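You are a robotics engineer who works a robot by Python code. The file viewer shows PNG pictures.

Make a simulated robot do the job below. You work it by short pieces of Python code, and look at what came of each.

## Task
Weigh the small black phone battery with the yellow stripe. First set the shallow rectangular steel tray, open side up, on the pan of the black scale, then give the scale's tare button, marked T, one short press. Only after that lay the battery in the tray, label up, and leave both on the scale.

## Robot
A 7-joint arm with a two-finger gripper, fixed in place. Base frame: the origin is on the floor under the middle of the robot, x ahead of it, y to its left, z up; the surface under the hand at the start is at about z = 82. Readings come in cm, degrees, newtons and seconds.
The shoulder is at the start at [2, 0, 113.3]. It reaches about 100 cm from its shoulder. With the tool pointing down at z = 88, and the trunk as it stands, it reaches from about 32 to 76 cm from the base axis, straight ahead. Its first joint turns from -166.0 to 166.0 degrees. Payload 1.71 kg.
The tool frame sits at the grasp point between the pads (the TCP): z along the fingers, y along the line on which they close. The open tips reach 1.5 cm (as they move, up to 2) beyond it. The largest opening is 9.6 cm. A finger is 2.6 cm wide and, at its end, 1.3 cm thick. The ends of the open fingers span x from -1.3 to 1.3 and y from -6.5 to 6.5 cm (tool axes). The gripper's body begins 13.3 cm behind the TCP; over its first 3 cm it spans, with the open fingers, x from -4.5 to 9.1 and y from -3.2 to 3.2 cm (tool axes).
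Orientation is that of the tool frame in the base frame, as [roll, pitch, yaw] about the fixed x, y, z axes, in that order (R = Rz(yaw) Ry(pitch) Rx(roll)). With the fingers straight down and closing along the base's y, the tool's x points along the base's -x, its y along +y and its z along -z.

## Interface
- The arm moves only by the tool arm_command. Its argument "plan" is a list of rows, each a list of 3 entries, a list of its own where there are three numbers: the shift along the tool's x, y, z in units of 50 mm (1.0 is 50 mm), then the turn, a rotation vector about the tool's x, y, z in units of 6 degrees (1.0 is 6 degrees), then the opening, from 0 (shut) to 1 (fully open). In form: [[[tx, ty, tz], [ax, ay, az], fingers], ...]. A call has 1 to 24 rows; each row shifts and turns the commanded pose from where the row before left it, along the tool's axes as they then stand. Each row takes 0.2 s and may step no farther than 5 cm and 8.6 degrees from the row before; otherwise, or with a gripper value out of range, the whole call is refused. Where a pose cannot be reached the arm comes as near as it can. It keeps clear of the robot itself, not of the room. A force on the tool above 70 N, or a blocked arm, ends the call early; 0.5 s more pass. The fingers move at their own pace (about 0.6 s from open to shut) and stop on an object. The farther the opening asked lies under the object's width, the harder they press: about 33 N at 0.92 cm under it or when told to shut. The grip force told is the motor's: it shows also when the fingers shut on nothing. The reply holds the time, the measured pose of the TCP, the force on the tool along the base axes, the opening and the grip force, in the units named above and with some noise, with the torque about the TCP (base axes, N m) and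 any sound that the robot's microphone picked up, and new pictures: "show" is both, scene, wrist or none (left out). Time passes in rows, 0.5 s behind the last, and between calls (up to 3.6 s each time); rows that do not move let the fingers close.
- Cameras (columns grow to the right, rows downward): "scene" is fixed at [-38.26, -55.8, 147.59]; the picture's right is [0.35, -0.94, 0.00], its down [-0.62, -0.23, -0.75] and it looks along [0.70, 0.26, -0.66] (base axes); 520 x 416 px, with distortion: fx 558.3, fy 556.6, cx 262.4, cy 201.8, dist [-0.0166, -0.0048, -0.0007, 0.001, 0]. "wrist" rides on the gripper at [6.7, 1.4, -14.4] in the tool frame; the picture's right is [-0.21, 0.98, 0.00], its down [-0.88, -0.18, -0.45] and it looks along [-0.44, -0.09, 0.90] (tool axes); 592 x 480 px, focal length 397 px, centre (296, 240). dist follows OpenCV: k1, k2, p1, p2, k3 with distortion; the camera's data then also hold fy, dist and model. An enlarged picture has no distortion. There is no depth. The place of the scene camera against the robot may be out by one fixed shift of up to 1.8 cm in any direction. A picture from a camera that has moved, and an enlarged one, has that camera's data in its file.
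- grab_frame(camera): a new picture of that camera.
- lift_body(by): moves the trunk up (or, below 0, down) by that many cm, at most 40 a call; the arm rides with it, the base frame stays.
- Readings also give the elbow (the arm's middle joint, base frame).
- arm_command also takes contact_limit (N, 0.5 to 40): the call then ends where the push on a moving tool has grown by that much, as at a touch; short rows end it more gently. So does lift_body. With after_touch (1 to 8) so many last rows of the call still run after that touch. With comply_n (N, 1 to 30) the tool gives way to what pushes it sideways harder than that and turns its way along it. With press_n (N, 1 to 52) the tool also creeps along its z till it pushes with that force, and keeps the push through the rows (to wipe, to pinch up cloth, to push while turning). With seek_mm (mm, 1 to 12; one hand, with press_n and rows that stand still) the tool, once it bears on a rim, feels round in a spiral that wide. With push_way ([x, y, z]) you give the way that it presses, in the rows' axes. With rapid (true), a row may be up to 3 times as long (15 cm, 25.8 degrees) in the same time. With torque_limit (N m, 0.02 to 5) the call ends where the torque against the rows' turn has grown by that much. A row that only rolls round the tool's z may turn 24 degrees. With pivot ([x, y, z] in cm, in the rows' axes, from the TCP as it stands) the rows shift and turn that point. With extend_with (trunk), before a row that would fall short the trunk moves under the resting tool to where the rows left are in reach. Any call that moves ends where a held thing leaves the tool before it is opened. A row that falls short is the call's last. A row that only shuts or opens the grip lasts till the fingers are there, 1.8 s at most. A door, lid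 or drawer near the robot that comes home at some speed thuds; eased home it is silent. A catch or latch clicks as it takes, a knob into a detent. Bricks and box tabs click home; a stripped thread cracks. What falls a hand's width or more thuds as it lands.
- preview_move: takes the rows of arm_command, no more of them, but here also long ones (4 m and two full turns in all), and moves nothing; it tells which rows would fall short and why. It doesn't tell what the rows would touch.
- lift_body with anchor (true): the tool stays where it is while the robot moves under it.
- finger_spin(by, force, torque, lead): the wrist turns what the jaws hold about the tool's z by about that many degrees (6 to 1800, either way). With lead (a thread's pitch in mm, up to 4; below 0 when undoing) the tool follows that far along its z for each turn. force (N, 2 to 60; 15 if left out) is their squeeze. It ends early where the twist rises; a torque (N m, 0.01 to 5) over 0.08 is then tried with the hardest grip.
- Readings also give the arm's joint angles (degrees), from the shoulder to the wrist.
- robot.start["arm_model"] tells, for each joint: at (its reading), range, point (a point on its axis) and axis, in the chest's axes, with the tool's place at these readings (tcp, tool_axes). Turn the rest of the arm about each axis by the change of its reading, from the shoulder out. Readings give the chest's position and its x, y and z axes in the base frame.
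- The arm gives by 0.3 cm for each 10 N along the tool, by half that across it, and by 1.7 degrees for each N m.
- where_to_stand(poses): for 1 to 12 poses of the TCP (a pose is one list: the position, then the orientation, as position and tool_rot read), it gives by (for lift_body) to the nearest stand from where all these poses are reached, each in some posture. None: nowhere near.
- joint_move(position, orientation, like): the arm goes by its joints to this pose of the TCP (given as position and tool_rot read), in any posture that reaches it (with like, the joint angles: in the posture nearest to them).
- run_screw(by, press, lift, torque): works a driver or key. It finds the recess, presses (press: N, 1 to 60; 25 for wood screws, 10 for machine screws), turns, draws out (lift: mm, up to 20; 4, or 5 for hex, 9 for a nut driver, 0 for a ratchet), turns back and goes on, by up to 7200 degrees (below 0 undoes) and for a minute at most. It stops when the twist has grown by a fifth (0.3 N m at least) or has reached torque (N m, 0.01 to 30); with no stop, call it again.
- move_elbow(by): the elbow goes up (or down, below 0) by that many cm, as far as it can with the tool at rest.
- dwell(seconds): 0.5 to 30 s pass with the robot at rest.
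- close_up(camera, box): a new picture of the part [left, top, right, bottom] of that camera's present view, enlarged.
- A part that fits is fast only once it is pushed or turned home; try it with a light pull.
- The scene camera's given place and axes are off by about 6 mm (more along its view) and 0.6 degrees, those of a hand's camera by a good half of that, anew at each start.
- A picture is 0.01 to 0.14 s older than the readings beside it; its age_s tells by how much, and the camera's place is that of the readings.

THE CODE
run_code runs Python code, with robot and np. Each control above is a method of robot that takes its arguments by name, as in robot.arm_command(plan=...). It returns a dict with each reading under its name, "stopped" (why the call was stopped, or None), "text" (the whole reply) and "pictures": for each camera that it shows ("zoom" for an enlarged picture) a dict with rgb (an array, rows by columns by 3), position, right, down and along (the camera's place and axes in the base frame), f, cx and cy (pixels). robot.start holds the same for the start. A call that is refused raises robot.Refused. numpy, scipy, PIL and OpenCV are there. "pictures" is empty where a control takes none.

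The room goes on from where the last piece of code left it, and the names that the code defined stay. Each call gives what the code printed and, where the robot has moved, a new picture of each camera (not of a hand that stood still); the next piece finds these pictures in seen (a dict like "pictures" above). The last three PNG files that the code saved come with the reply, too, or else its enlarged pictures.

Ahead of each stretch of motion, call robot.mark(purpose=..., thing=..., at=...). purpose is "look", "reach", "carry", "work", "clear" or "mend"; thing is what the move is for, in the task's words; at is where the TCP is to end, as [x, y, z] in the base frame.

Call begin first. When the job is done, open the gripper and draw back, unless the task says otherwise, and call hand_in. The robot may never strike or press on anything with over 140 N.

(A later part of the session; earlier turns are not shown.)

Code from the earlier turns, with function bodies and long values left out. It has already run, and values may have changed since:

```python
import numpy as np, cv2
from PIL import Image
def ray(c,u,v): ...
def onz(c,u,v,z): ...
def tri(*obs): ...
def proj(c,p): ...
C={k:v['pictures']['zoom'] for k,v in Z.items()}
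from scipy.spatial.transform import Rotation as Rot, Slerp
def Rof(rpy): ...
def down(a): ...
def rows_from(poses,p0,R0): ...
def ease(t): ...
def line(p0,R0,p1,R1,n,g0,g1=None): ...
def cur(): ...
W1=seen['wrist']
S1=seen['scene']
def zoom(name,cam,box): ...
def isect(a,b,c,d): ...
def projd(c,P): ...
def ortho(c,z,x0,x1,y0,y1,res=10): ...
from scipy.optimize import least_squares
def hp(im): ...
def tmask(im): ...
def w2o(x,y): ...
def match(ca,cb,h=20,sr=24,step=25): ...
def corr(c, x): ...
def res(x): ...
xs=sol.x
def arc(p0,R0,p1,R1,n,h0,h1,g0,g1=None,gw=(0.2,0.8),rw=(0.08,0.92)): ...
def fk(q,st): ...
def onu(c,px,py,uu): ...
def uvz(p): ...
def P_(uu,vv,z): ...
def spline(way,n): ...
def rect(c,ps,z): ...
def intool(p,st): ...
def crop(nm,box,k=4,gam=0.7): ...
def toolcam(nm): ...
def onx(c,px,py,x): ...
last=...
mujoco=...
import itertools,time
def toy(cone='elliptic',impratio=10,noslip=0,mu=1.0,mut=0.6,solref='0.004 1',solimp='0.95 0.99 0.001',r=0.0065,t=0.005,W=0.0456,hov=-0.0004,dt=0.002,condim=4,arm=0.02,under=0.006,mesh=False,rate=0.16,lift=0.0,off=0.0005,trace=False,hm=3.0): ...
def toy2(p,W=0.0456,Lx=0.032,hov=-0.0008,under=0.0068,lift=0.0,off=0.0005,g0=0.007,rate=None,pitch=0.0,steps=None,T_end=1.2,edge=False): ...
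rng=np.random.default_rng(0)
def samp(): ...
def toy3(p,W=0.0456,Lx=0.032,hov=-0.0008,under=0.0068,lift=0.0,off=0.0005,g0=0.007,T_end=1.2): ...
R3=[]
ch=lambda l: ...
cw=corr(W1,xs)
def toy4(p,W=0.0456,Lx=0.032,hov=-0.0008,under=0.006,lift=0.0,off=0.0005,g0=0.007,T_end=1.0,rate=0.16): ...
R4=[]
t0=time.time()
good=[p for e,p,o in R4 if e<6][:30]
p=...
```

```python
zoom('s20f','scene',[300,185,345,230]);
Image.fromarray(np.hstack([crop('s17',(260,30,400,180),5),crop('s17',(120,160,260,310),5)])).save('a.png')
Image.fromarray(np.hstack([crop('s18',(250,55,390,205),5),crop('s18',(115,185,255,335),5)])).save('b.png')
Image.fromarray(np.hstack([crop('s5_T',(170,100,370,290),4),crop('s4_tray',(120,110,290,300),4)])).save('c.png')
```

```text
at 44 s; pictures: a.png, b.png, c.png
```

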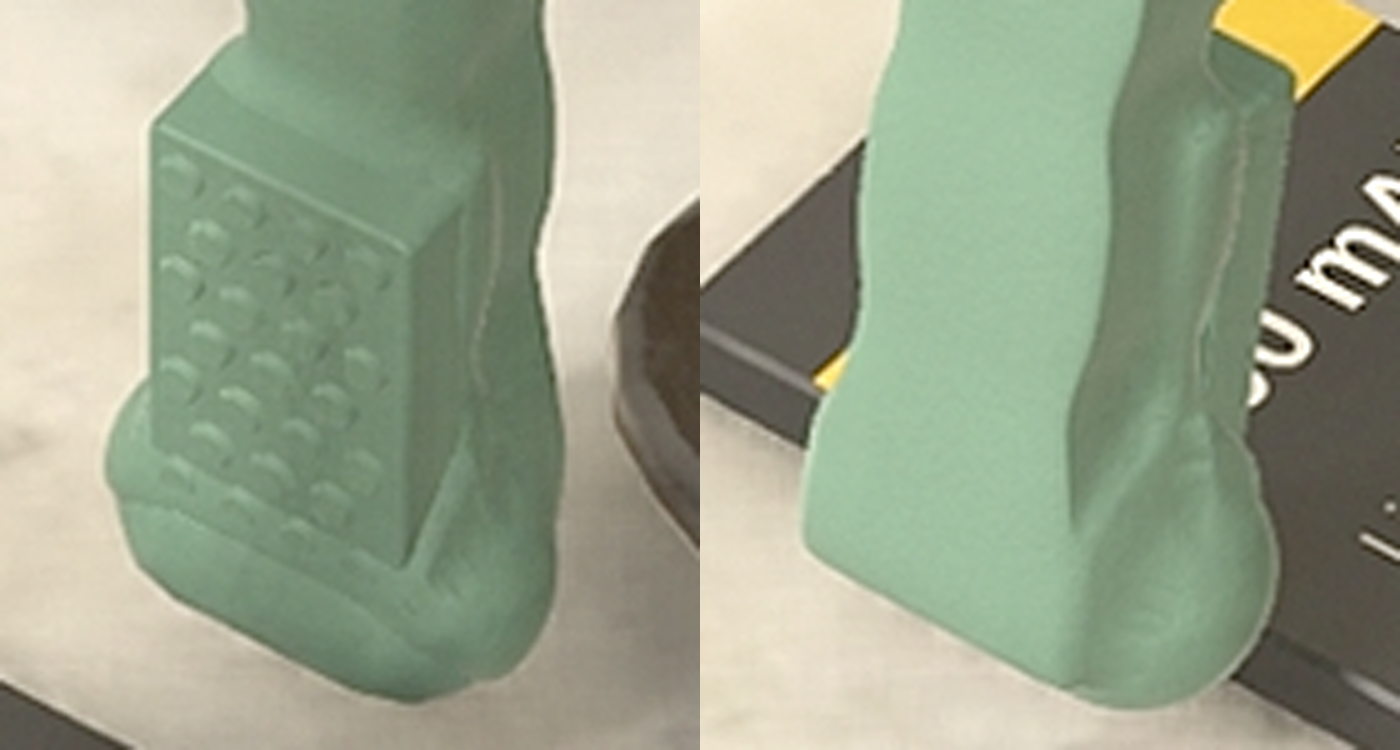

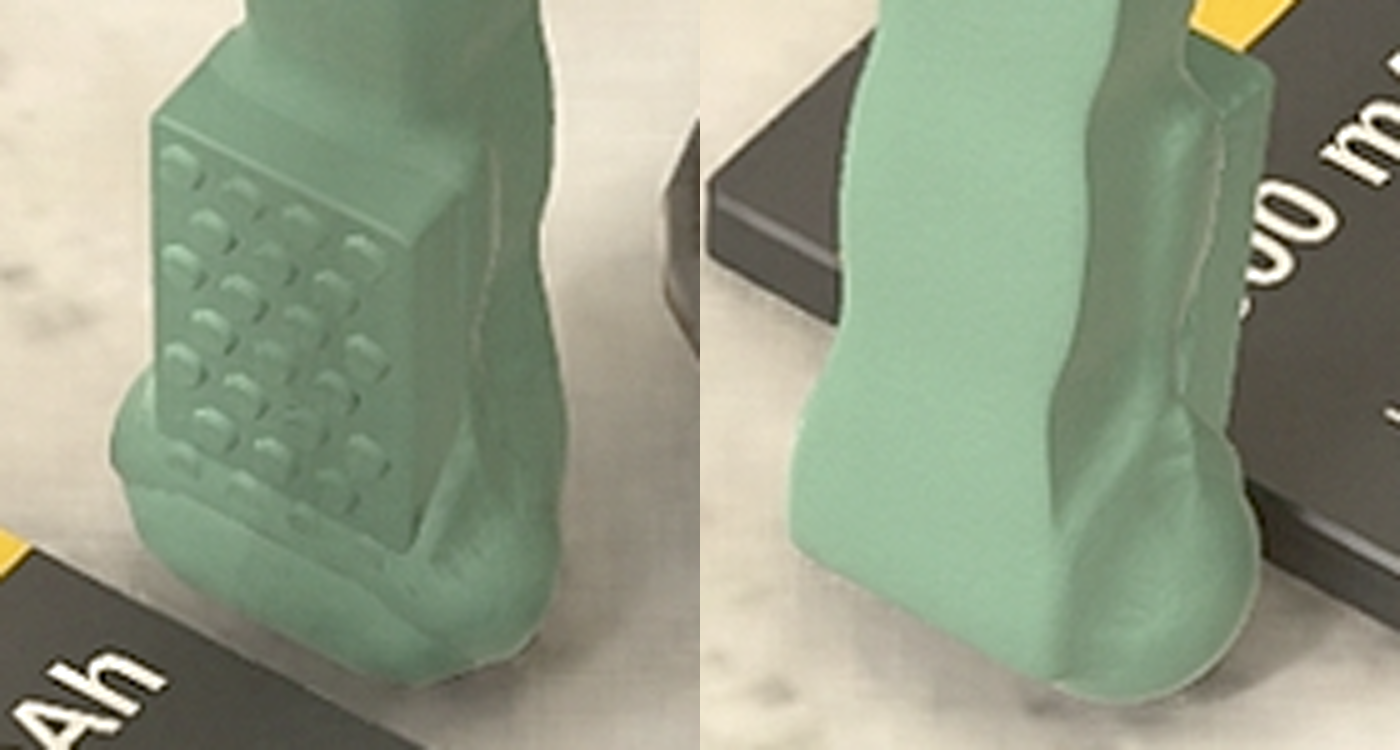

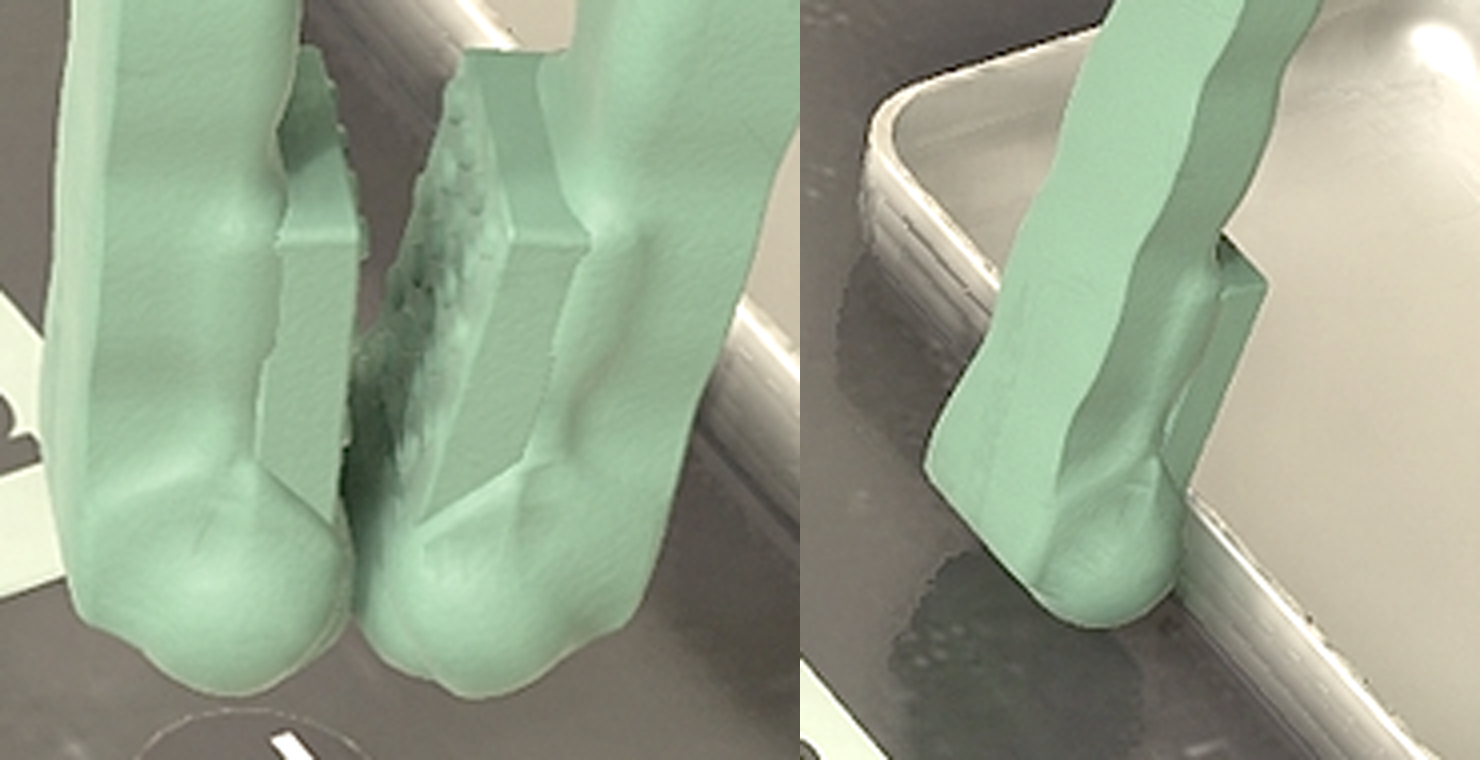

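```python
def toy5(p,W=0.0456,Lx=0.032,hov=-0.0008,under=0.005,lift=0.0,off=0.0005,g0=0.007,T_end=1.0,rate=0.16,pitch=0.2):
    L=0.13;py=0.018;t=p['t'];dt=p['dt'];r=0.0065;r2=p['r2']
    at=f'friction="{p["mu"]} {p["tor"]} {p["rol"]}" condim="{p["condim"]}" priority="1" mass="0.02" solref="{p["srf"]} 1" solimp="{p["si"]}" margin="{p["mg"]}"'
    yy=-r+r2;zz=-L-r+r2-p['dn']
    g={'cap':f'type="capsule" size="{r2}" fromto="-0.0075 {yy} {zz} 0.0075 {yy} {zz}"','cyl':f'type="cylinder" size="{r2}" fromto="-0.011 {yy} {zz} 0.011 {yy} {zz}"','ell':f'type="ellipsoid" size="0.011 {r2} {r2}" pos="0 {yy} {zz}"','box':f'type="box" size="0.011 {r2} {r2}" pos="0 {yy} {zz}"'}[p['kind']]
    tip=f'<geom type="capsule" size="{r}" fromto="-0.0065 0 {-L} 0.0065 0 {-L}" {at}/><geom {g} {at}/>'
    verts=' '.join(f'{x} {y} {z}' for x in(-Lx,Lx) for y in(-W/2,W/2) for z in(-t/2,t/2))
    bg='type="mesh" mesh="b"' if p['mesh'] else f'type="box" size="{Lx} {W/2} {t/2}"'
    ang=lambda g:np.arcsin((g/2+r-py)/L)
    a=ang(W);zh=max(L*np.cos(a)+r,-(zz*np.cos(a)+yy*np.sin(a))+r2)+hov
    xml=f'''<mujoco><option timestep="{dt}" cone="{p['cone']}" impratio="{p['imp']}" noslip_iterations="{p['ns']}" integrator="implicitfast" iterations="{p['it']}"><flag multiccd="{p['mc']}" nativeccd="{p['nc']}"/></option>
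    <default><geom solref="{p['sr']} 1" solimp="{p['sit']}" friction="{p['mut']} 0.005 0.0001"/></default><asset><mesh name="b" vertex="{verts}"/></asset>
    <worldbody><geom type="box" size="0.8 0.3 0.02" pos="0.2 0.1 -0.02"/>
    <body pos="0 0 {zh}" euler="0 {pitch} 0" gravcomp="1"><inertial pos="0 0 0.05" mass="{p['hm']}" diaginertia="0.03 0.03 0.03"/>
    <joint type="slide" axis="0 0 1" stiffness="3300" damping="{p['hd']}"/><joint type="slide" axis="0 1 0" stiffness="6600" damping="200"/><joint type="hinge" axis="1 0 0" pos="0 0 -0.12" stiffness="34" damping="2"/>
    <body pos="0 {py} 0" gravcomp="1"><joint name="a" axis="1 0 0" armature="{p['arm']}" damping="{p['fd']}"/>{tip}</body>
    <body pos="0 {-py} 0" quat="0 0 0 1" gravcomp="1"><joint name="b" axis="1 0 0" armature="{p['arm']}" damping="{p['fd']}"/>{tip}</body></body>
    <body pos="0.001 {off} {t/2}" euler="0 0 0.4"><freejoint/><geom {bg} mass="0.035"/></body></worldbody>
    <equality><joint joint1="a" joint2="b" solref="{2*dt} 1" solimp="0.95 0.99 0.001"/></equality>
    <actuator><position joint="a" kp="{3100*4*L*L}"/></actuator></mujoco>'''
    m=mujoco.MjModel.from_xml_string(xml);d=mujoco.MjData(m);g0=W+g0
    d.qpos[3]=d.qpos[4]=ang(g0);d.qpos[0]=max(0,-hov-0.0003)
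    for i in range(int((T_end+(3 if lift else 0))/dt)):
        T=i*dt;g=max(W-under,g0-max(0,T-0.3)*rate);d.ctrl[0]=ang(g)
        if abs(T-0.29)<dt: z0=d.qpos[0]
        if lift: d.qfrc_applied[0]=3300*lift*min(max((T-T_end)/0.6,0),1)
        mujoco.mj_step(m,d)
    return np.array([(d.qpos[0]-z0)*100,(2*(np.sin(d.qpos[3])*L+py-r)-W)*100,-d.actuator_force[0]/2/L,np.degrees(2*d.qpos[9]),(d.qpos[7]-t/2)*100])
R5=[];t0=time.time()
while time.time()-t0<50:
    p=samp();p.update(kind=ch(['cap','cyl','ell','box']),r2=ch([0.0025,0.0035,0.0045]),dn=ch([0,0.001,0.002]),nc=ch(['enable','disable']),mg=ch([0,0,0.0005]),it=ch([100,20,5]))
    o=toy5(p,W=0.0638,Lx=0.0228,hov=-0.0024,under=0.003,g0=0.001,off=0.0005)
    R5.append((-o[0],p,o))
R5.sort(key=lambda a:a[0]);print(len(R5))
for e,p,o in R5[:8]:
    print(o,toy5(p),[v for k,v in p.items() if k not in('r','nf','ph','tmesh')])
print([k for k in p if k not in('r','nf','ph','tmesh')])
```

```text
4077
[   0.56   -0.27    1.24  102.53 1912.12] [  0.04  -0.49   0.44 -20.59 203.87] [0.0045, 0.002, 0, 0.5, 0.02, 0.002, 6, 0.004, 0.004, '0.99 0.999 0.001', '0.99 0.999 0.001', 'pyramidal', 50, 2, 'disable', 0.4, 3, 150, 0.03, 0.1, 'ell', 0.0025, 0.001, 'enable', 0, 5]
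[ 0.43 -0.2   3.28 12.86  0.7 ] [ 0.02  0.03 16.34 -0.13  0.01] [0.005, 0.004, 0, 0.3, 0.02, 0.01, 6, 0.008, 0.008, '0.99 0.999 0.001', '0.9 0.95 0.001', 'pyramidal', 50, 2, 'disable', 0.6, 1, 40, 0.1, 1, 'box', 0.0025, 0.001, 'disable', 0.0005, 20]
[ 0.35 -0.3  -0.11  0.02 -0.05] [  0.03  -0.48   0.7  -22.83 192.34] [0.0045, 0.004, 0, 0.5, 0.005, 0.01, 6, 0.01, 0.01, '0.99 0.999 0.001', '0.95 0.99 0.001', 'elliptic', 10, 2, 'enable', 0.6, 1, 40, 0.005, 3, 'box', 0.0035, 0.001, 'disable', 0, 5]
[ 0.33 -0.25  1.55 -0.99 -0.06] [  0.04  -0.51  -0.17 -20.17   0.77] [0.005, 0.004, 0, 0.5, 0.005, 0.01, 6, 0.02, 0.02, '0.99 0.999 0.001', '0.95 0.99 0.001', 'pyramidal', 1, 0, 'enable', 1.0, 6, 40, 0.005, 1, 'cyl', 0.0025, 0, 'enable', 0.0005, 5]
[ 0.32 -0.27  0.97 -0.85 -0.08] [  0.03  -0.5   -0.12  17.72 -54.39] [0.005, 0.002, 0, 0.7, 0.02, 0.0001, 4, 0.01, 0.01, '0.99 0.999 0.001', '0.9 0.95 0.001', 'elliptic', 10, 0, 'enable', 1.0, 6, 150, 0.03, 0.1, 'box', 0.0025, 0.002, 'enable', 0, 5]
[ 0.29 -0.25  1.71  0.46 -0.07] [ 0.08 -0.14 11.25 -1.05 -0.01] [0.0045, 0.004, 0, 0.5, 0.02, 0.01, 6, 0.01, 0.01, '0.99 0.999 0.001', '0.9 0.95 0.001', 'elliptic', 10, 2, 'disable', 0.6, 1, 40, 0.1, 3, 'ell', 0.0045, 0.002, 'enable', 0, 5]
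[      0.28      -0.17       4.05    -106.83 -161903.44] [   0.04   -0.5    -0.13    0.75 2010.05] [0.005, 0.002, 0, 0.7, 0.02, 0.0001, 4, 0.02, 0.004, '0.99 0.999 0.001', '0.99 0.999 0.001', 'pyramidal', 10, 2, 'disable', 1.0, 3, 40, 0.03, 3, 'cap', 0.0035, 0.002, 'enable', 0.0005, 5]
[ 0.26 -0.28  0.47 -0.39 -0.05] [ 0.04 -0.5   0.05 12.55  1.34] [0.005, 0.004, 0, 2.0, 0.02, 0.002, 6, 0.02, 0.008, '0.95 0.99 0.001', '0.9 0.95 0.001', 'elliptic', 50, 5, 'disable', 0.4, 3, 40, 0.005, 3, 'cyl', 0.0025, 0, 'enable', 0, 5]
['t', 'dt', 'mesh', 'mu', 'tor', 'rol', 'condim', 'srf', 'sr', 'si', 'sit', 'cone', 'imp', 'ns', 'mc', 'mut', 'hm', 'hd', 'arm', 'fd', 'kind', 'r2', 'dn', 'nc', 'mg', 'it']
at 44 s; pictures: none, as the robot has not moved
```

```python
go=5.3/9.6
n=13;an=np.diff([ease(i/n) for i in range(n+1)])*180
plan=[[[0,0,-0.6/5],[0,0,0],go],[[0,0,-0.7/5],[0,0,0],go]]+[[[0,0,0],[0,0,float(-a/6)],go] for a in an]
print(an.max())
pv=robot.preview_move(plan=plan+[[[0,0,1.1/5],[0,0,0],go]]+[[[0,5/5,0],[0,0,0],go]]*5+[[[0,0.1,0.05],[4/6,0,0],go]])['text'];print(pv)
if 'every row' in pv:
    robot.mark(purpose='mend',thing='small black phone battery with the yellow stripe',at=[28.1,-40.45,85.2])
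    last=robot.arm_command(plan=plan);print(last['text'])
    zoom('w21','wrist',[130,80,450,340]);zoom('s21','scene',[268,190,355,260]);
```

```text
21.69660244595814
every row is in reach
t: 47.4
position: [27.89, -40.22, 85.23]
tool_rot: [-179.9, -0.3, -107.5]
wrist_force: [-0.5, 0.5, 0.7]
wrist_torque: [-0.04, -0.01, 0.0]
finger_gap: 5.25
finger_force: 0.1
joint angles: [71.9, 43.0, 16.5, 114.5, -25.4, 25.1, -109.0]
elbow: [12.28, -28.28, 140.16]
joints allow a turn about the tool's z of: [360.0, -100.0]
trunk travel left (down, up): [-21.2, 17.4]
chest position: [1.91, -0.15, 113.15]
chest axes: [[0.9999, 0.0, -0.0167], [0.0, 1.0, -0.0001], [0.0167, 0.0001, 0.9999]]
stops so far: 1
at 47 s; pictures: scene, wrist, 131_zoom.png, 132_zoom.png
```

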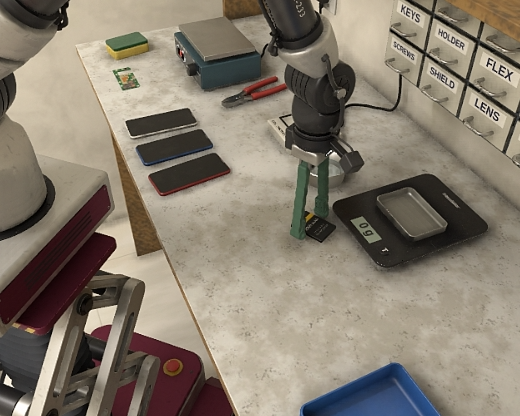

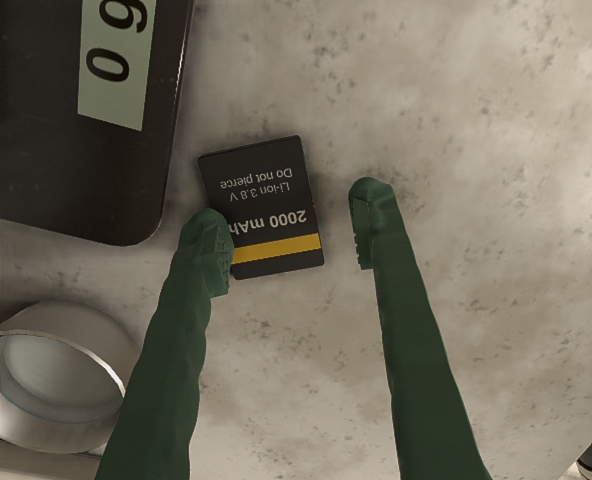

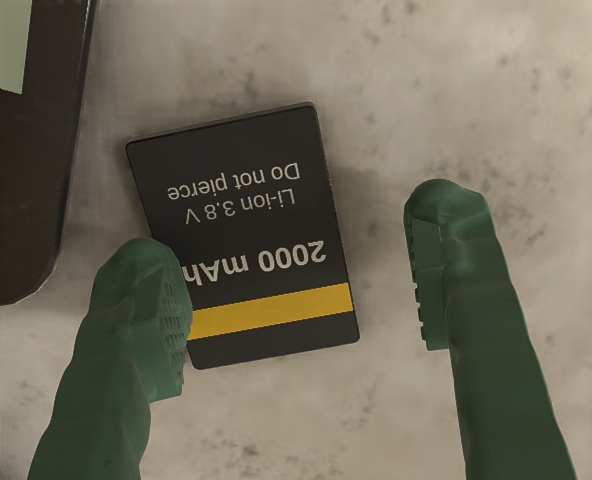

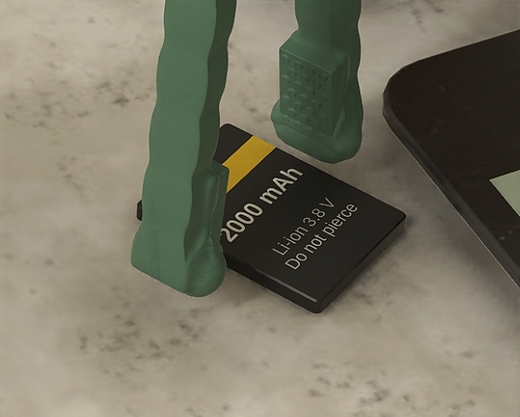

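```python
c=corr(C['w21'],xs)
P=rect(c,[(123,143),(316,104),(360,342),(194,371)],82.47);bt=intool(P.mean(0),last);print('bat in tool',bt,uvz(P.mean(0)))
E=np.array([intool(onz(c,*q,83.85),last) for q in ((99,0),(80,140),(62,258))]);print(E)
k=np.polyfit(E[:,0],E[:,1],1);print('scale edge y at x',[(x,round(np.polyval(k,x+bt[0]),2)) for x in (-1.1,0,0.9,1.1)])
tc=toolcam('w21')
print('finger back',[onx(tc,*q,x) for q,x in (((96,262),1.1),((90,295),0.9),((72,335),0.8),((486,196),1.1),((496,235),0.9))])
```

```text
[ 29.18 -40.98  82.47] [4.64, 6.42, 4.6, 6.42] [161.8, 71.5, -18.1, -108.2]
bat in tool [ 0.32 -1.45  2.76] [-15.13   5.81  82.47]
[[ 6.69 -2.88  1.42]
 [ 4.09 -4.2   1.41]
 [ 1.54 -5.55  1.4 ]]
scale edge y at x [(-1.1, np.float64(-6.75)), (0, np.float64(-6.18)), (0.9, np.float64(-5.71)), (1.1, np.float64(-5.61))]
finger back [array([ 1.1 , -4.62,  1.03]), array([ 0.9 , -4.46, -0.35]), array([ 0.8 , -4.43, -1.93]), array([1.1 , 4.16, 0.32]), array([ 0.9 ,  3.97, -1.31])]
at 47 s; pictures: none, as the robot has not moved
```

```python
p0,R0=cur();Rd=down(72.0)
a=p0+R0.apply([-0.03,-1.03,0]);a[2]=85.0
b=a.copy();b[2]=84.1
yd=Rd.apply([0,1,0])
poses=[((p0+a)/2,Rd,go),(a,Rd,go),((a+b)/2+[0,0,0.1],Rd,go),(b+[0,0,0.15],Rd,go),(b,Rd,go)]+line(b,Rd,b+yd*6,Rd,7,go)
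robot.mark(purpose='mend',thing='small black phone battery with the yellow stripe',at=list(map(float,b+yd*26)))
last=robot.arm_command(plan=rows_from(poses,p0,R0));print(last['text']);print(b+yd*6)
zoom('w22','wrist',[130,80,450,340]);
```

```text
t: 50.2
position: [23.2, -38.8, 83.93]
tool_rot: [-179.6, 0.3, -108.1]
wrist_force: [1.4, 0.5, 2.4]
wrist_torque: [0.0, -0.06, 0.02]
finger_gap: 5.25
finger_force: 0.5
joint angles: [75.9, 42.1, 15.3, 121.0, -27.4, 19.5, -110.3]
elbow: [10.15, -28.75, 140.47]
joints allow a turn about the tool's z of: [360.0, -100.0]
trunk travel left (down, up): [-21.2, 17.4]
chest position: [1.9, -0.16, 113.15]
chest axes: [[0.9999, 0.0, -0.0166], [0.0, 1.0, 0.0], [0.0166, 0.0, 0.9999]]
stops so far: 1
[ 23.18 -38.65  84.1 ]
at 50 s; pictures: scene, wrist, 135_zoom.png
```

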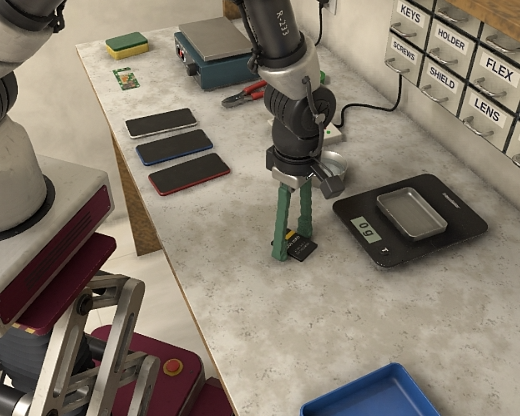

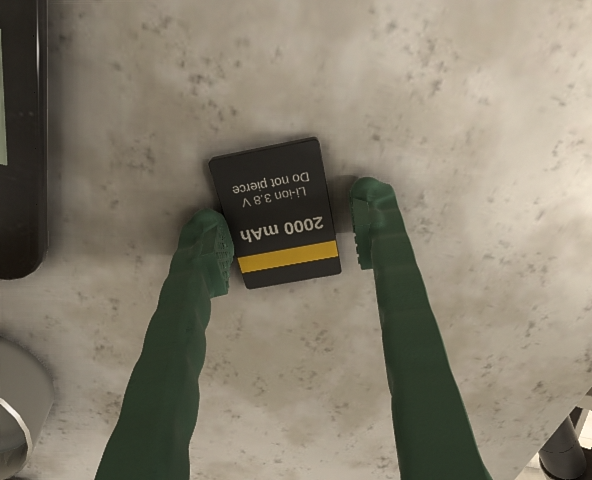

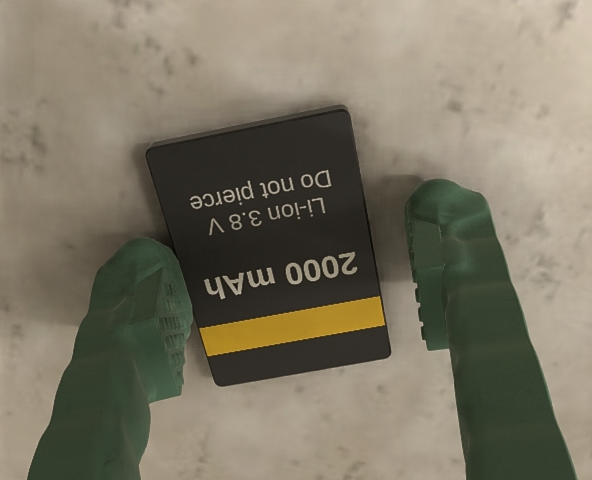

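```python
p0,R0=cur()
b=p0+yd*17;b[2]=84.17
a=p0+[0,0,0.12]
poses=line(a,Rd,b,Rd,16,go)
plan=rows_from(poses,p0,R0)
pv=robot.preview_move(plan=plan)['text'];print(pv)
if 'every row' in pv:
    last=robot.arm_command(plan=plan);print(last['text']);print(b)
    zoom('w23','wrist',[160,80,480,340]);zoom('s23','scene',[130,215,270,327]);
```

```text
every row is in reach
t: 53.5
position: [7.23, -33.52, 84.33]
tool_rot: [-179.8, -0.1, -108.1]
wrist_force: [1.1, 0.9, 2.8]
wrist_torque: [-0.06, -0.14, -0.01]
finger_gap: 5.26
finger_force: 1.1
joint angles: [91.1, 36.4, 7.8, 139.1, -38.5, 5.8, -118.3]
elbow: [1.91, -26.78, 143.7]
joints allow a turn about the tool's z of: [360.0, -90.0]
trunk travel left (down, up): [-21.2, 17.4]
chest position: [1.88, -0.15, 113.15]
chest axes: [[0.9999, 0.0, -0.0164], [0.0, 1.0, -0.0001], [0.0164, 0.0001, 0.9999]]
stops so far: 1
[  7.03 -33.55  84.17]
at 54 s; pictures: scene, wrist, 139_zoom.png, 140_zoom.png
```

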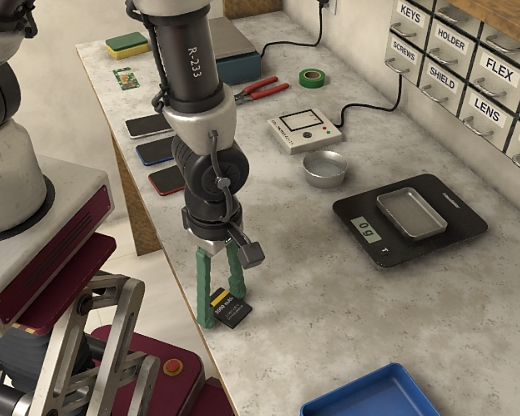

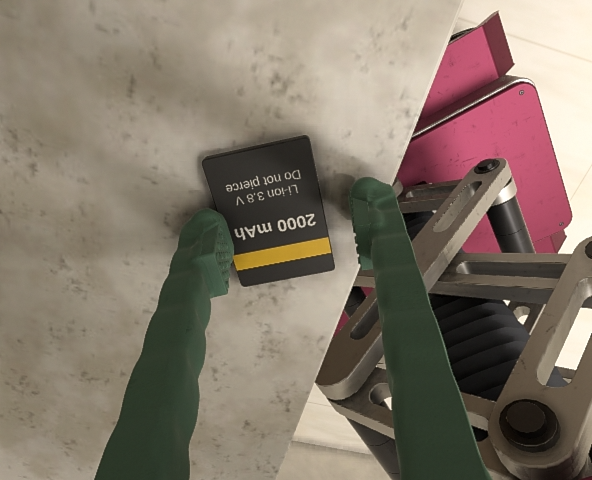

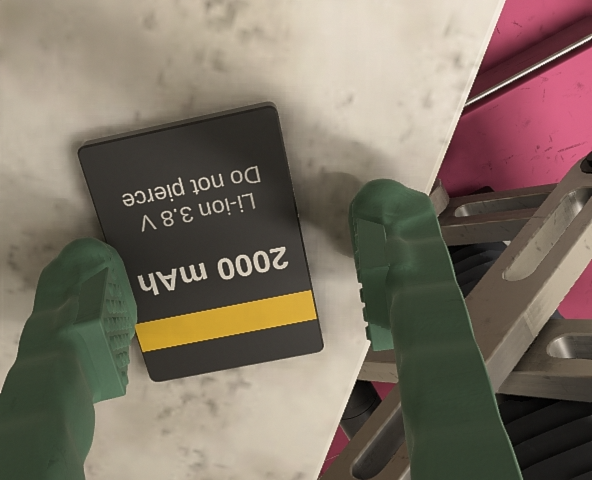

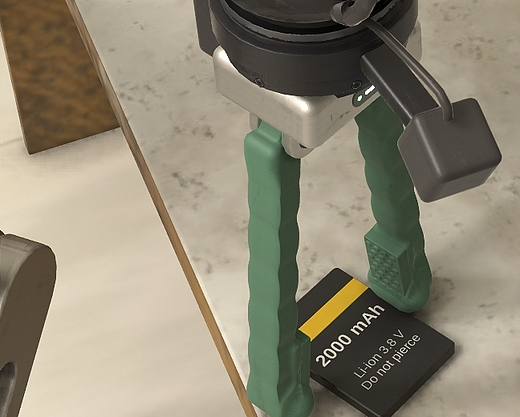

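```python
W23=seen['wrist'];c=corr(C['w23'],xs)
for zt in (82.4,82.47,82.55):
    P=rect(c,[(77,148),(275,104),(325,350),(153,383)],zt)
P=rect(c,[(77,148),(275,104),(325,350),(153,383)],82.47);bt=intool(P.mean(0),last);print('bat in tool',bt,uvz(P.mean(0)))
Ew=np.array([onz(c,*q,81.97) for q in ((505,0),(432,190),(357,380),(317,478))]);print([uvz(e) for e in Ew])
E=np.array([intool(e,last) for e in Ew]);k=np.polyfit(E[:,0],E[:,1],1);print(k,np.degrees(np.arctan(k[0])))
zoom('s23b','scene',[175,275,262,345]);
for dy,ro,yw in ((2.6,4,0),(2.4,4,10)):
    print(robot.preview_move(plan=[[[0,dy/5,0.3/5],[0,0,yw/6],go],[[0,0,0.04],[ro/6,0,0],go]])['text'])
```

```text
[  7.97 -33.94  82.4 ] [4.55, 6.39, 4.58, 6.4] [162.4, 72.4, -17.5, -107.9]
[  7.95 -33.97  82.47] [4.53, 6.36, 4.56, 6.37] [162.4, 72.4, -17.5, -107.9]
[  7.93 -33.99  82.55] [4.51, 6.33, 4.54, 6.34] [162.4, 72.4, -17.5, -107.9]
[  7.95 -33.97  82.47] [4.53, 6.36, 4.56, 6.37] [162.4, 72.4, -17.5, -107.9]
bat in tool [ 0.2  -0.82  1.86] [-35.01  -4.42  82.47]
[array([-39.67, -11.6 ,  81.97]), array([-39.73,  -7.26,  81.97]), array([-39.76,  -1.75,  81.97]), array([-39.74,   1.72,  81.97])]
[0.51 4.38] 27.085902863981207
every row is in reach
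every row is in reach
at 54 s; pictures: scene, wrist, 142_zoom.png
```

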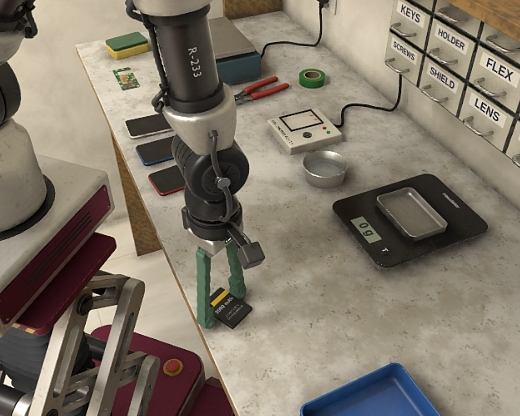

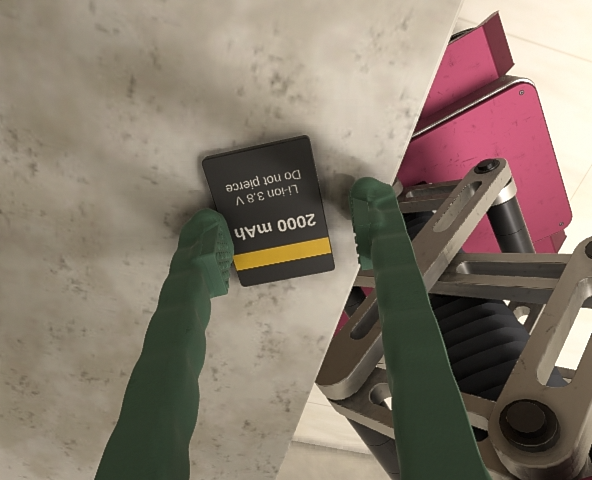

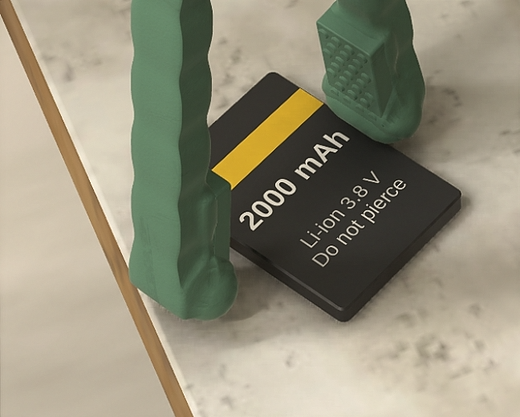

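```python
p0,R0=cur()
yd=R0.apply([0,1,0]);yd[2]=0;xd=R0.apply([1,0,0]);xd[2]=0
a=p0-yd*0.3+xd*0.15+[0,0,-0.22]
b=p0+yd*3.25+xd*0.15+[0,0,-0.25]
poses=[(p0-yd*0.3,R0,go),(a,R0,go)]+line(a,R0,b,R0,10,go)
Rr=R0*Rot.from_rotvec([3.5,0,0],degrees=True);pv_=np.array([0,-3.4,1.3])
e=b-yd*0.35+R0.apply(pv_)-Rr.apply(pv_)
poses+=line(b,R0,e,Rr,5,go)+[(e,Rr,go)]*2
robot.mark(purpose='mend',thing='small black phone battery with the yellow stripe',at=list(map(float,e)))
last=robot.arm_command(plan=rows_from(poses,p0,R0));print(last['text']);print(e)
zoom('w24','wrist',[160,80,480,340]);zoom('s24','scene',[165,280,252,350]);
```

```text
t: 57.5
position: [4.16, -32.61, 84.13]
tool_rot: [-176.6, -0.2, -108.2]
wrist_force: [-0.9, -0.3, 5.8]
mean force: [-1.09, 0.17, 5.69]
wrist_torque: [-0.06, -0.13, -0.04]
finger_gap: 5.25
finger_force: 0.0
joint angles: [99.1, 36.8, 8.3, 141.4, -42.8, 1.2, -121.4]
elbow: [-1.87, -26.84, 143.08]
joints allow a turn about the tool's z of: [360.0, -100.0]
trunk travel left (down, up): [-21.2, 17.4]
chest position: [1.87, 0.06, 113.23]
chest axes: [[0.9999, 0.0, -0.0161], [0.0, 1.0, -0.0002], [0.0161, 0.0002, 0.9999]]
stops so far: 1
[  4.36 -32.74  83.87]
at 57 s; pictures: scene, wrist, 147_zoom.png, 148_zoom.png
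```

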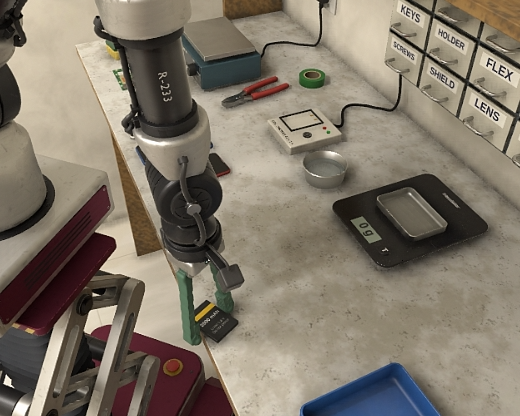

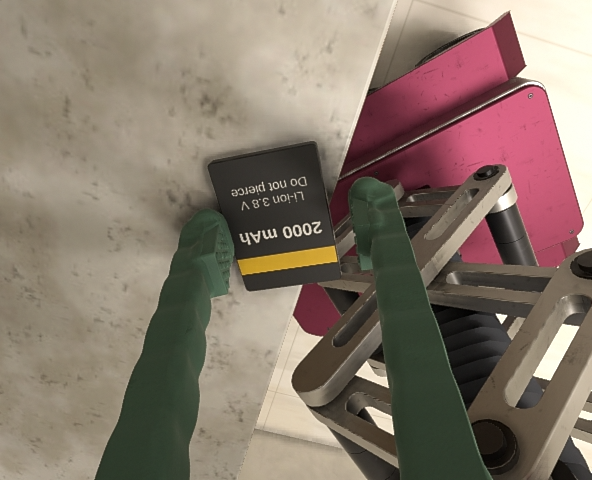

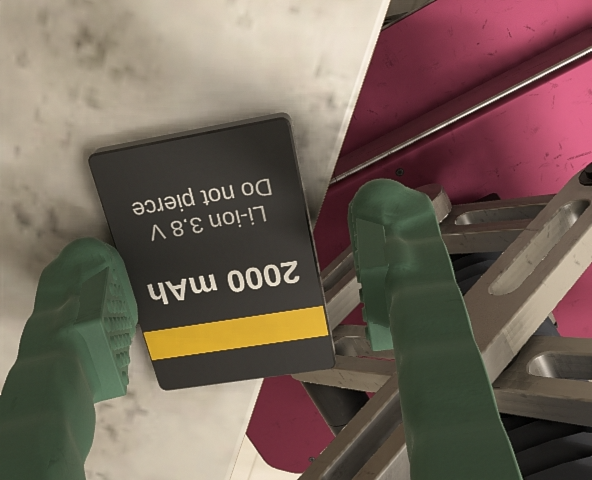

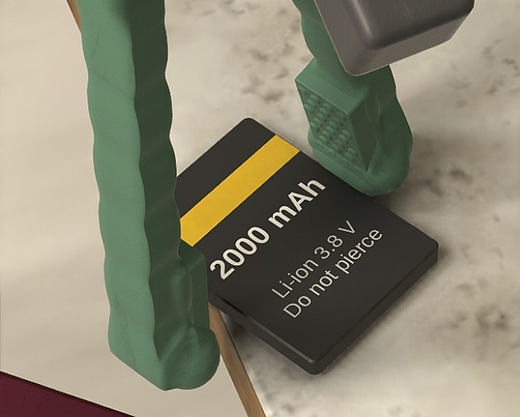

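```python
from scipy.ndimage import map_coordinates
def refine(nm,ps,skip=None):
    # fit the battery's 4 outline edges with subpixel edge points; returns edge points per side
    im=C[nm]['rgb'].astype(float);g=im.mean(2);green=(im[...,1]-im[...,0])>8
    ps=np.array(ps,float);cen=ps.mean(0);out=[]
    for i in range(4):
        a,b=ps[i],ps[(i+1)%4];d=(b-a)/np.linalg.norm(b-a);n=np.array([-d[1],d[0]]);n*=np.sign(n@(a-cen));pts=[]
        for s in np.linspace(0.08,0.92,30):
            q=a+(b-a)*s;tt=np.arange(-8,12,0.25);X=q[None]+tt[:,None]*n
            if green[X[:,1].round().astype(int),X[:,0].round().astype(int)].any(): continue
            pr=map_coordinates(g,[X[:,1],X[:,0]],order=1);gr=np.convolve(np.gradient(pr),np.ones(5),'same');pts.append(X[np.argmax(gr)]+0.5)
        out.append(np.array(pts))
    return out
def label_pose(nm,ref='w22',pose0=None):
    pass
def stripe(nm):
    im=C[nm]['rgb'].astype(float);m=((im[...,0]-im[...,2])>60)&((im[...,1]-im[...,2])>45)
    n,lab,st,ce=cv2.connectedComponentsWithStats(m.astype(np.uint8));i=1+st[1:,4].argmax();return st[i,4],ce[i]
def batpose(nm,ps,roll=None):
    tc=toolcam(nm);M=np.array([[3.195,-2.285,0],[3.195,2.285,0],[-3.195,2.285,0],[-3.195,-2.285,0]])
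    def f(x):
        Q=Rot.from_rotvec(x[3:],degrees=True).apply(M)+x[:3]
        r=list((np.array([proj(tc,q) for q in Q])-np.array(ps)).ravel())
        if roll is not None: r+=[(x[3]-roll)*20,x[4]*20]
        return r
    s=least_squares(f,[0,0,1.5,0,0,0]);return s.x,np.abs(s.fun[:8]).max().round(1)
print('w18',batpose('w18',[(164,152),(371,111),(412,361),(234,393)],0.4))
print('w22',batpose('w22',[(144,149),(349,108),(393,358),(217,388)],-0.4))
print('w23',batpose('w23',[(77,148),(275,104),(325,350),(153,383)],-0.2))
print('w24',batpose('w24',[(87,155),(289,117),(336,367),(161,392)],-3.4))
for nm in ('w18','w22','w23','w24'): print(nm,stripe(nm))
zoom('w24l','wrist',[180,195,280,276]);
```

```text
w18 (array([-0.05, -0.17,  1.35,  0.4 ,  0.  ,  0.49]), np.float64(0.8))
w22 (array([ 0.07, -0.62,  1.5 , -0.4 ,  0.  ,  0.42]), np.float64(0.4))
w23 (array([ 0.11, -0.93,  1.86, -0.2 , -0.  , -0.48]), np.float64(0.7))
w24 (array([-0.07, -0.71,  1.45, -3.4 , -0.  ,  0.12]), np.float64(0.9))
w18 (np.int32(7095), array([280.31, 192.39]))
w22 (np.int32(5392), array([292.81, 325.96]))
w23 (np.int32(5382), array([225.99, 320.81]))
w24 (np.int32(5533), array([236.72, 332.89]))
at 57 s; pictures: 150_zoom.png
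```

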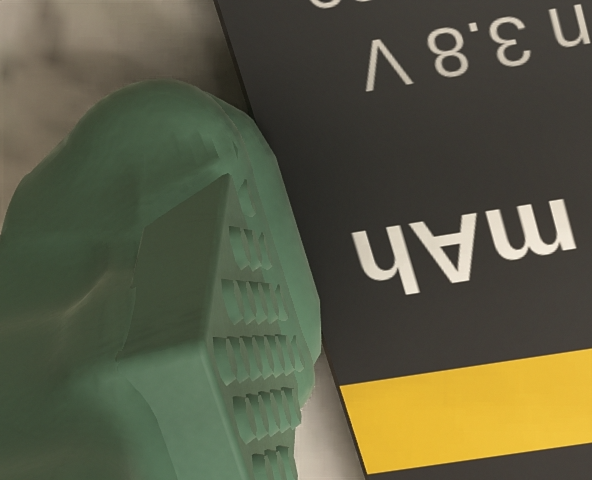

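```python
c=corr(C['w24'],xs)
P=rect(c,[(87,155),(289,117),(336,367),(161,392)],82.6);print(intool(P.mean(0),last))
E=np.array([intool(onz(c,*q,82.1),last) for q in ((391,0),(316,222),(263,380),(230,478))]);k=np.polyfit(E[:,0],E[:,1],1);print(k,'cross x',(intool(P[1:3].mean(0),last)[1]-k[1])/k[0])
p0,R0=cur()
a=p0+[0,0,0.45];b=a-yd*0.5-xd*0.8;e=b+[0,0,-0.55]
poses=[(a,R0,go),((a+b)/2+[0,0,0.1],R0,go),(b,R0,go),((b+e)/2,R0,go),(e,R0,go)]+[(e,R0,go)]*3
robot.mark(purpose='mend',thing='small black phone battery with the yellow stripe',at=list(map(float,e)))
last=robot.arm_command(plan=rows_from(poses,p0,R0));print(last['text']);print(e)
zoom('w25','wrist',[160,80,480,340]);zoom('s25','scene',[165,280,252,350]);
```

```text
[  4.91 -33.11  82.6 ] [4.54, 6.36, 4.56, 6.38] [161.3, 71.9, -18.6, -108.3]
[ 0.24 -0.78  1.58]
[0.51 1.28] cross x 0.41209099549150563
t: 59.7
position: [5.02, -32.22, 83.91]
tool_rot: [-176.7, -0.2, -108.1]
wrist_force: [0.8, 0.0, 0.9]
mean force: [0.09, 0.12, -0.04]
wrist_torque: [-0.02, 0.02, 0.04]
finger_gap: 5.25
finger_force: 0.0
joint angles: [95.9, 36.8, 6.5, 142.3, -42.4, 0.0, -120.1]
elbow: [-0.44, -27.15, 143.2]
joints allow a turn about the tool's z of: [360.0, -170.0]
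trunk travel left (down, up): [-21.2, 17.4]
chest position: [1.9, 0.04, 113.23]
chest axes: [[0.9999, 0.0, -0.0164], [0.0, 1.0, 0.0], [0.0164, 0.0, 0.9999]]
stops so far: 1
[  4.88 -32.    84.03]
at 60 s; pictures: scene, wrist, 152_zoom.png, 153_zoom.png
```

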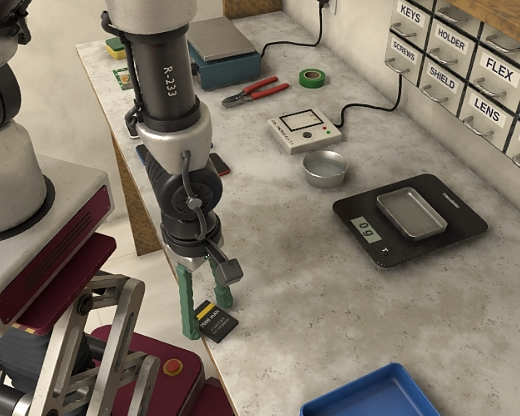

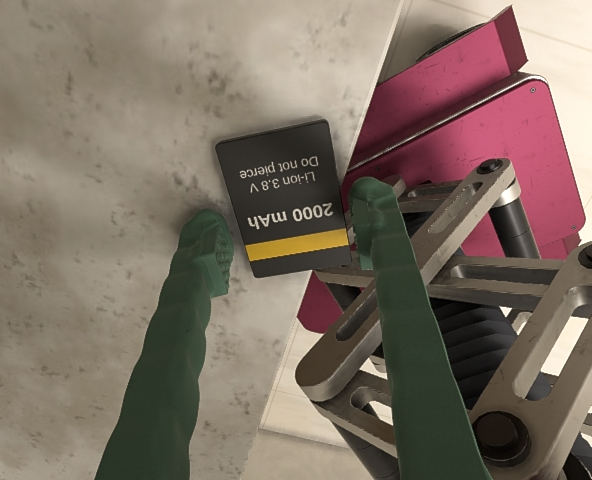

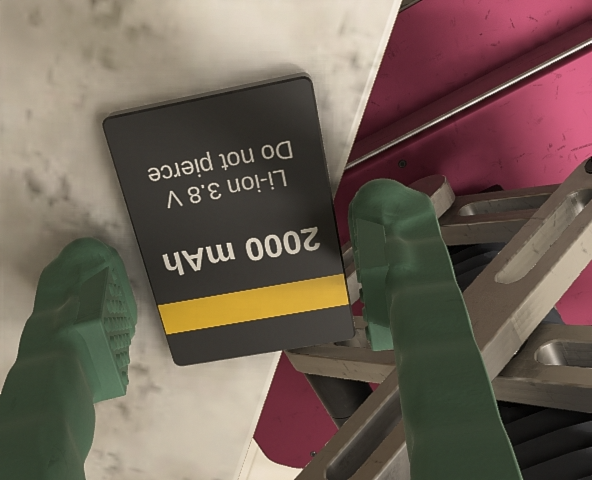

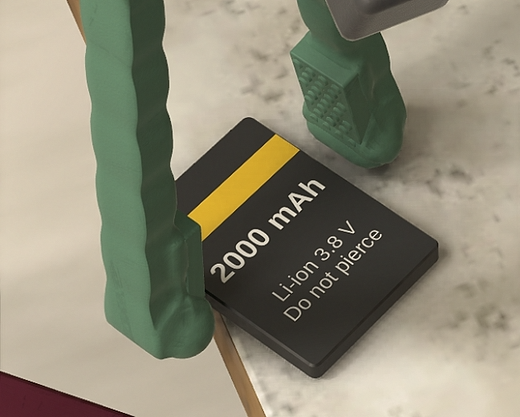

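```python
print('w25',batpose('w25',[(101,119),(309,77),(356,342),(175,368)],-3.3))
last=robot.arm_command(plan=[[[0,0,0.2/5],[0,0,0],go]]+[[[0,0,0],[0,0,0],go]]*3);print(last['text'])
zoom('w26','wrist',[160,80,480,340]);zoom('s26','scene',[165,280,252,350]);
```

```text
w25 (array([ 0.68, -0.13,  1.26, -3.31, -0.01, -0.03]), np.float64(1.6))
t: 60.6
position: [5.12, -32.05, 83.69]
tool_rot: [-176.6, -0.2, -108.1]
wrist_force: [-0.3, -0.3, 1.9]
mean force: [0.23, 0.2, 1.55]
wrist_torque: [-0.03, -0.1, -0.01]
finger_gap: 5.25
finger_force: 0.1
joint angles: [95.7, 37.1, 6.3, 142.2, -42.5, -0.3, -120.1]
elbow: [-0.3, -27.12, 143.37]
joints allow a turn about the tool's z of: [360.0, -170.0]
trunk travel left (down, up): [-21.2, 17.4]
chest position: [1.9, 0.05, 113.23]
chest axes: [[0.9999, 0.0, -0.0164], [0.0, 1.0, -0.0001], [0.0164, 0.0001, 0.9999]]
stops so far: 1
at 61 s; pictures: scene, wrist, 156_zoom.png, 157_zoom.png
```

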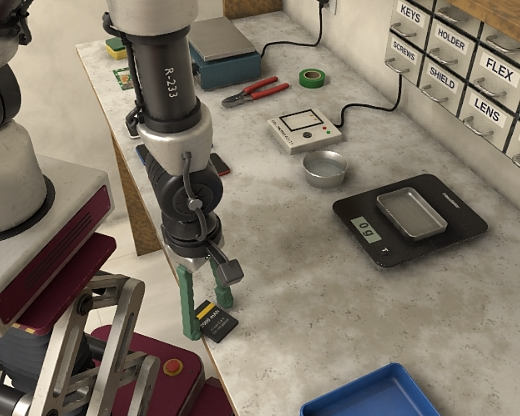

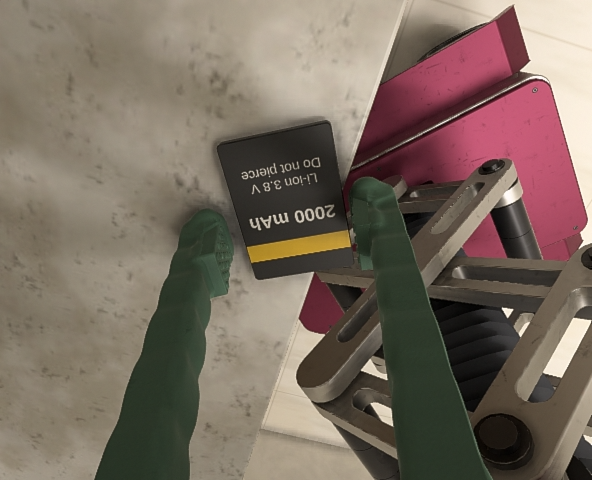

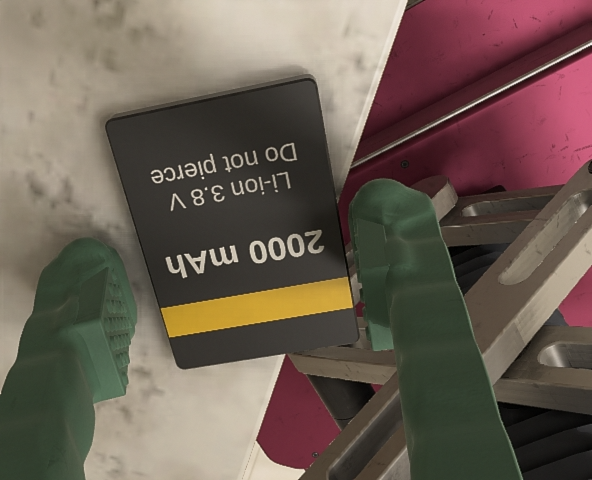

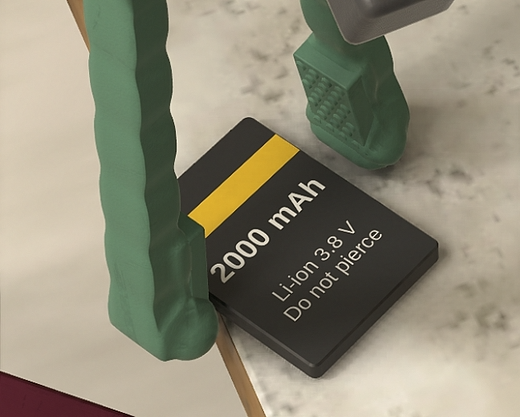

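```python
gh=4.15/9.6
last=robot.arm_command(plan=[[[0,0.08/5,0],[0,0,0],4.87/9.6],[[0,0,0],[0,0,0],4.51/9.6],[[0,0,0],[0,0,0],4.51/9.6]]+[[[0,0,0],[0,0,0],gh]]*3);print(last['text'])
zoom('w27','wrist',[160,80,480,340]);zoom('s27','scene',[165,280,252,350]);
```

```text
t: 62.2
position: [5.04, -32.16, 84.15]
tool_rot: [-176.2, -0.3, -108.1]
wrist_force: [0.2, 1.9, 13.3]
mean force: [-0.26, 0.14, 9.01]
wrist_torque: [-0.08, -0.3, 0.01]
finger_gap: 4.34
finger_force: 4.9
joint angles: [97.1, 36.5, 7.3, 142.5, -42.9, -0.3, -120.3]
elbow: [-1.03, -27.1, 143.48]
joints allow a turn about the tool's z of: [360.0, -170.0]
trunk travel left (down, up): [-21.2, 17.4]
chest position: [1.89, 0.09, 113.23]
chest axes: [[0.9999, 0.0, -0.0163], [0.0, 1.0, -0.0004], [0.0163, 0.0004, 0.9999]]
stops so far: 1
at 62 s; pictures: scene, wrist, 160_zoom.png, 161_zoom.png
```

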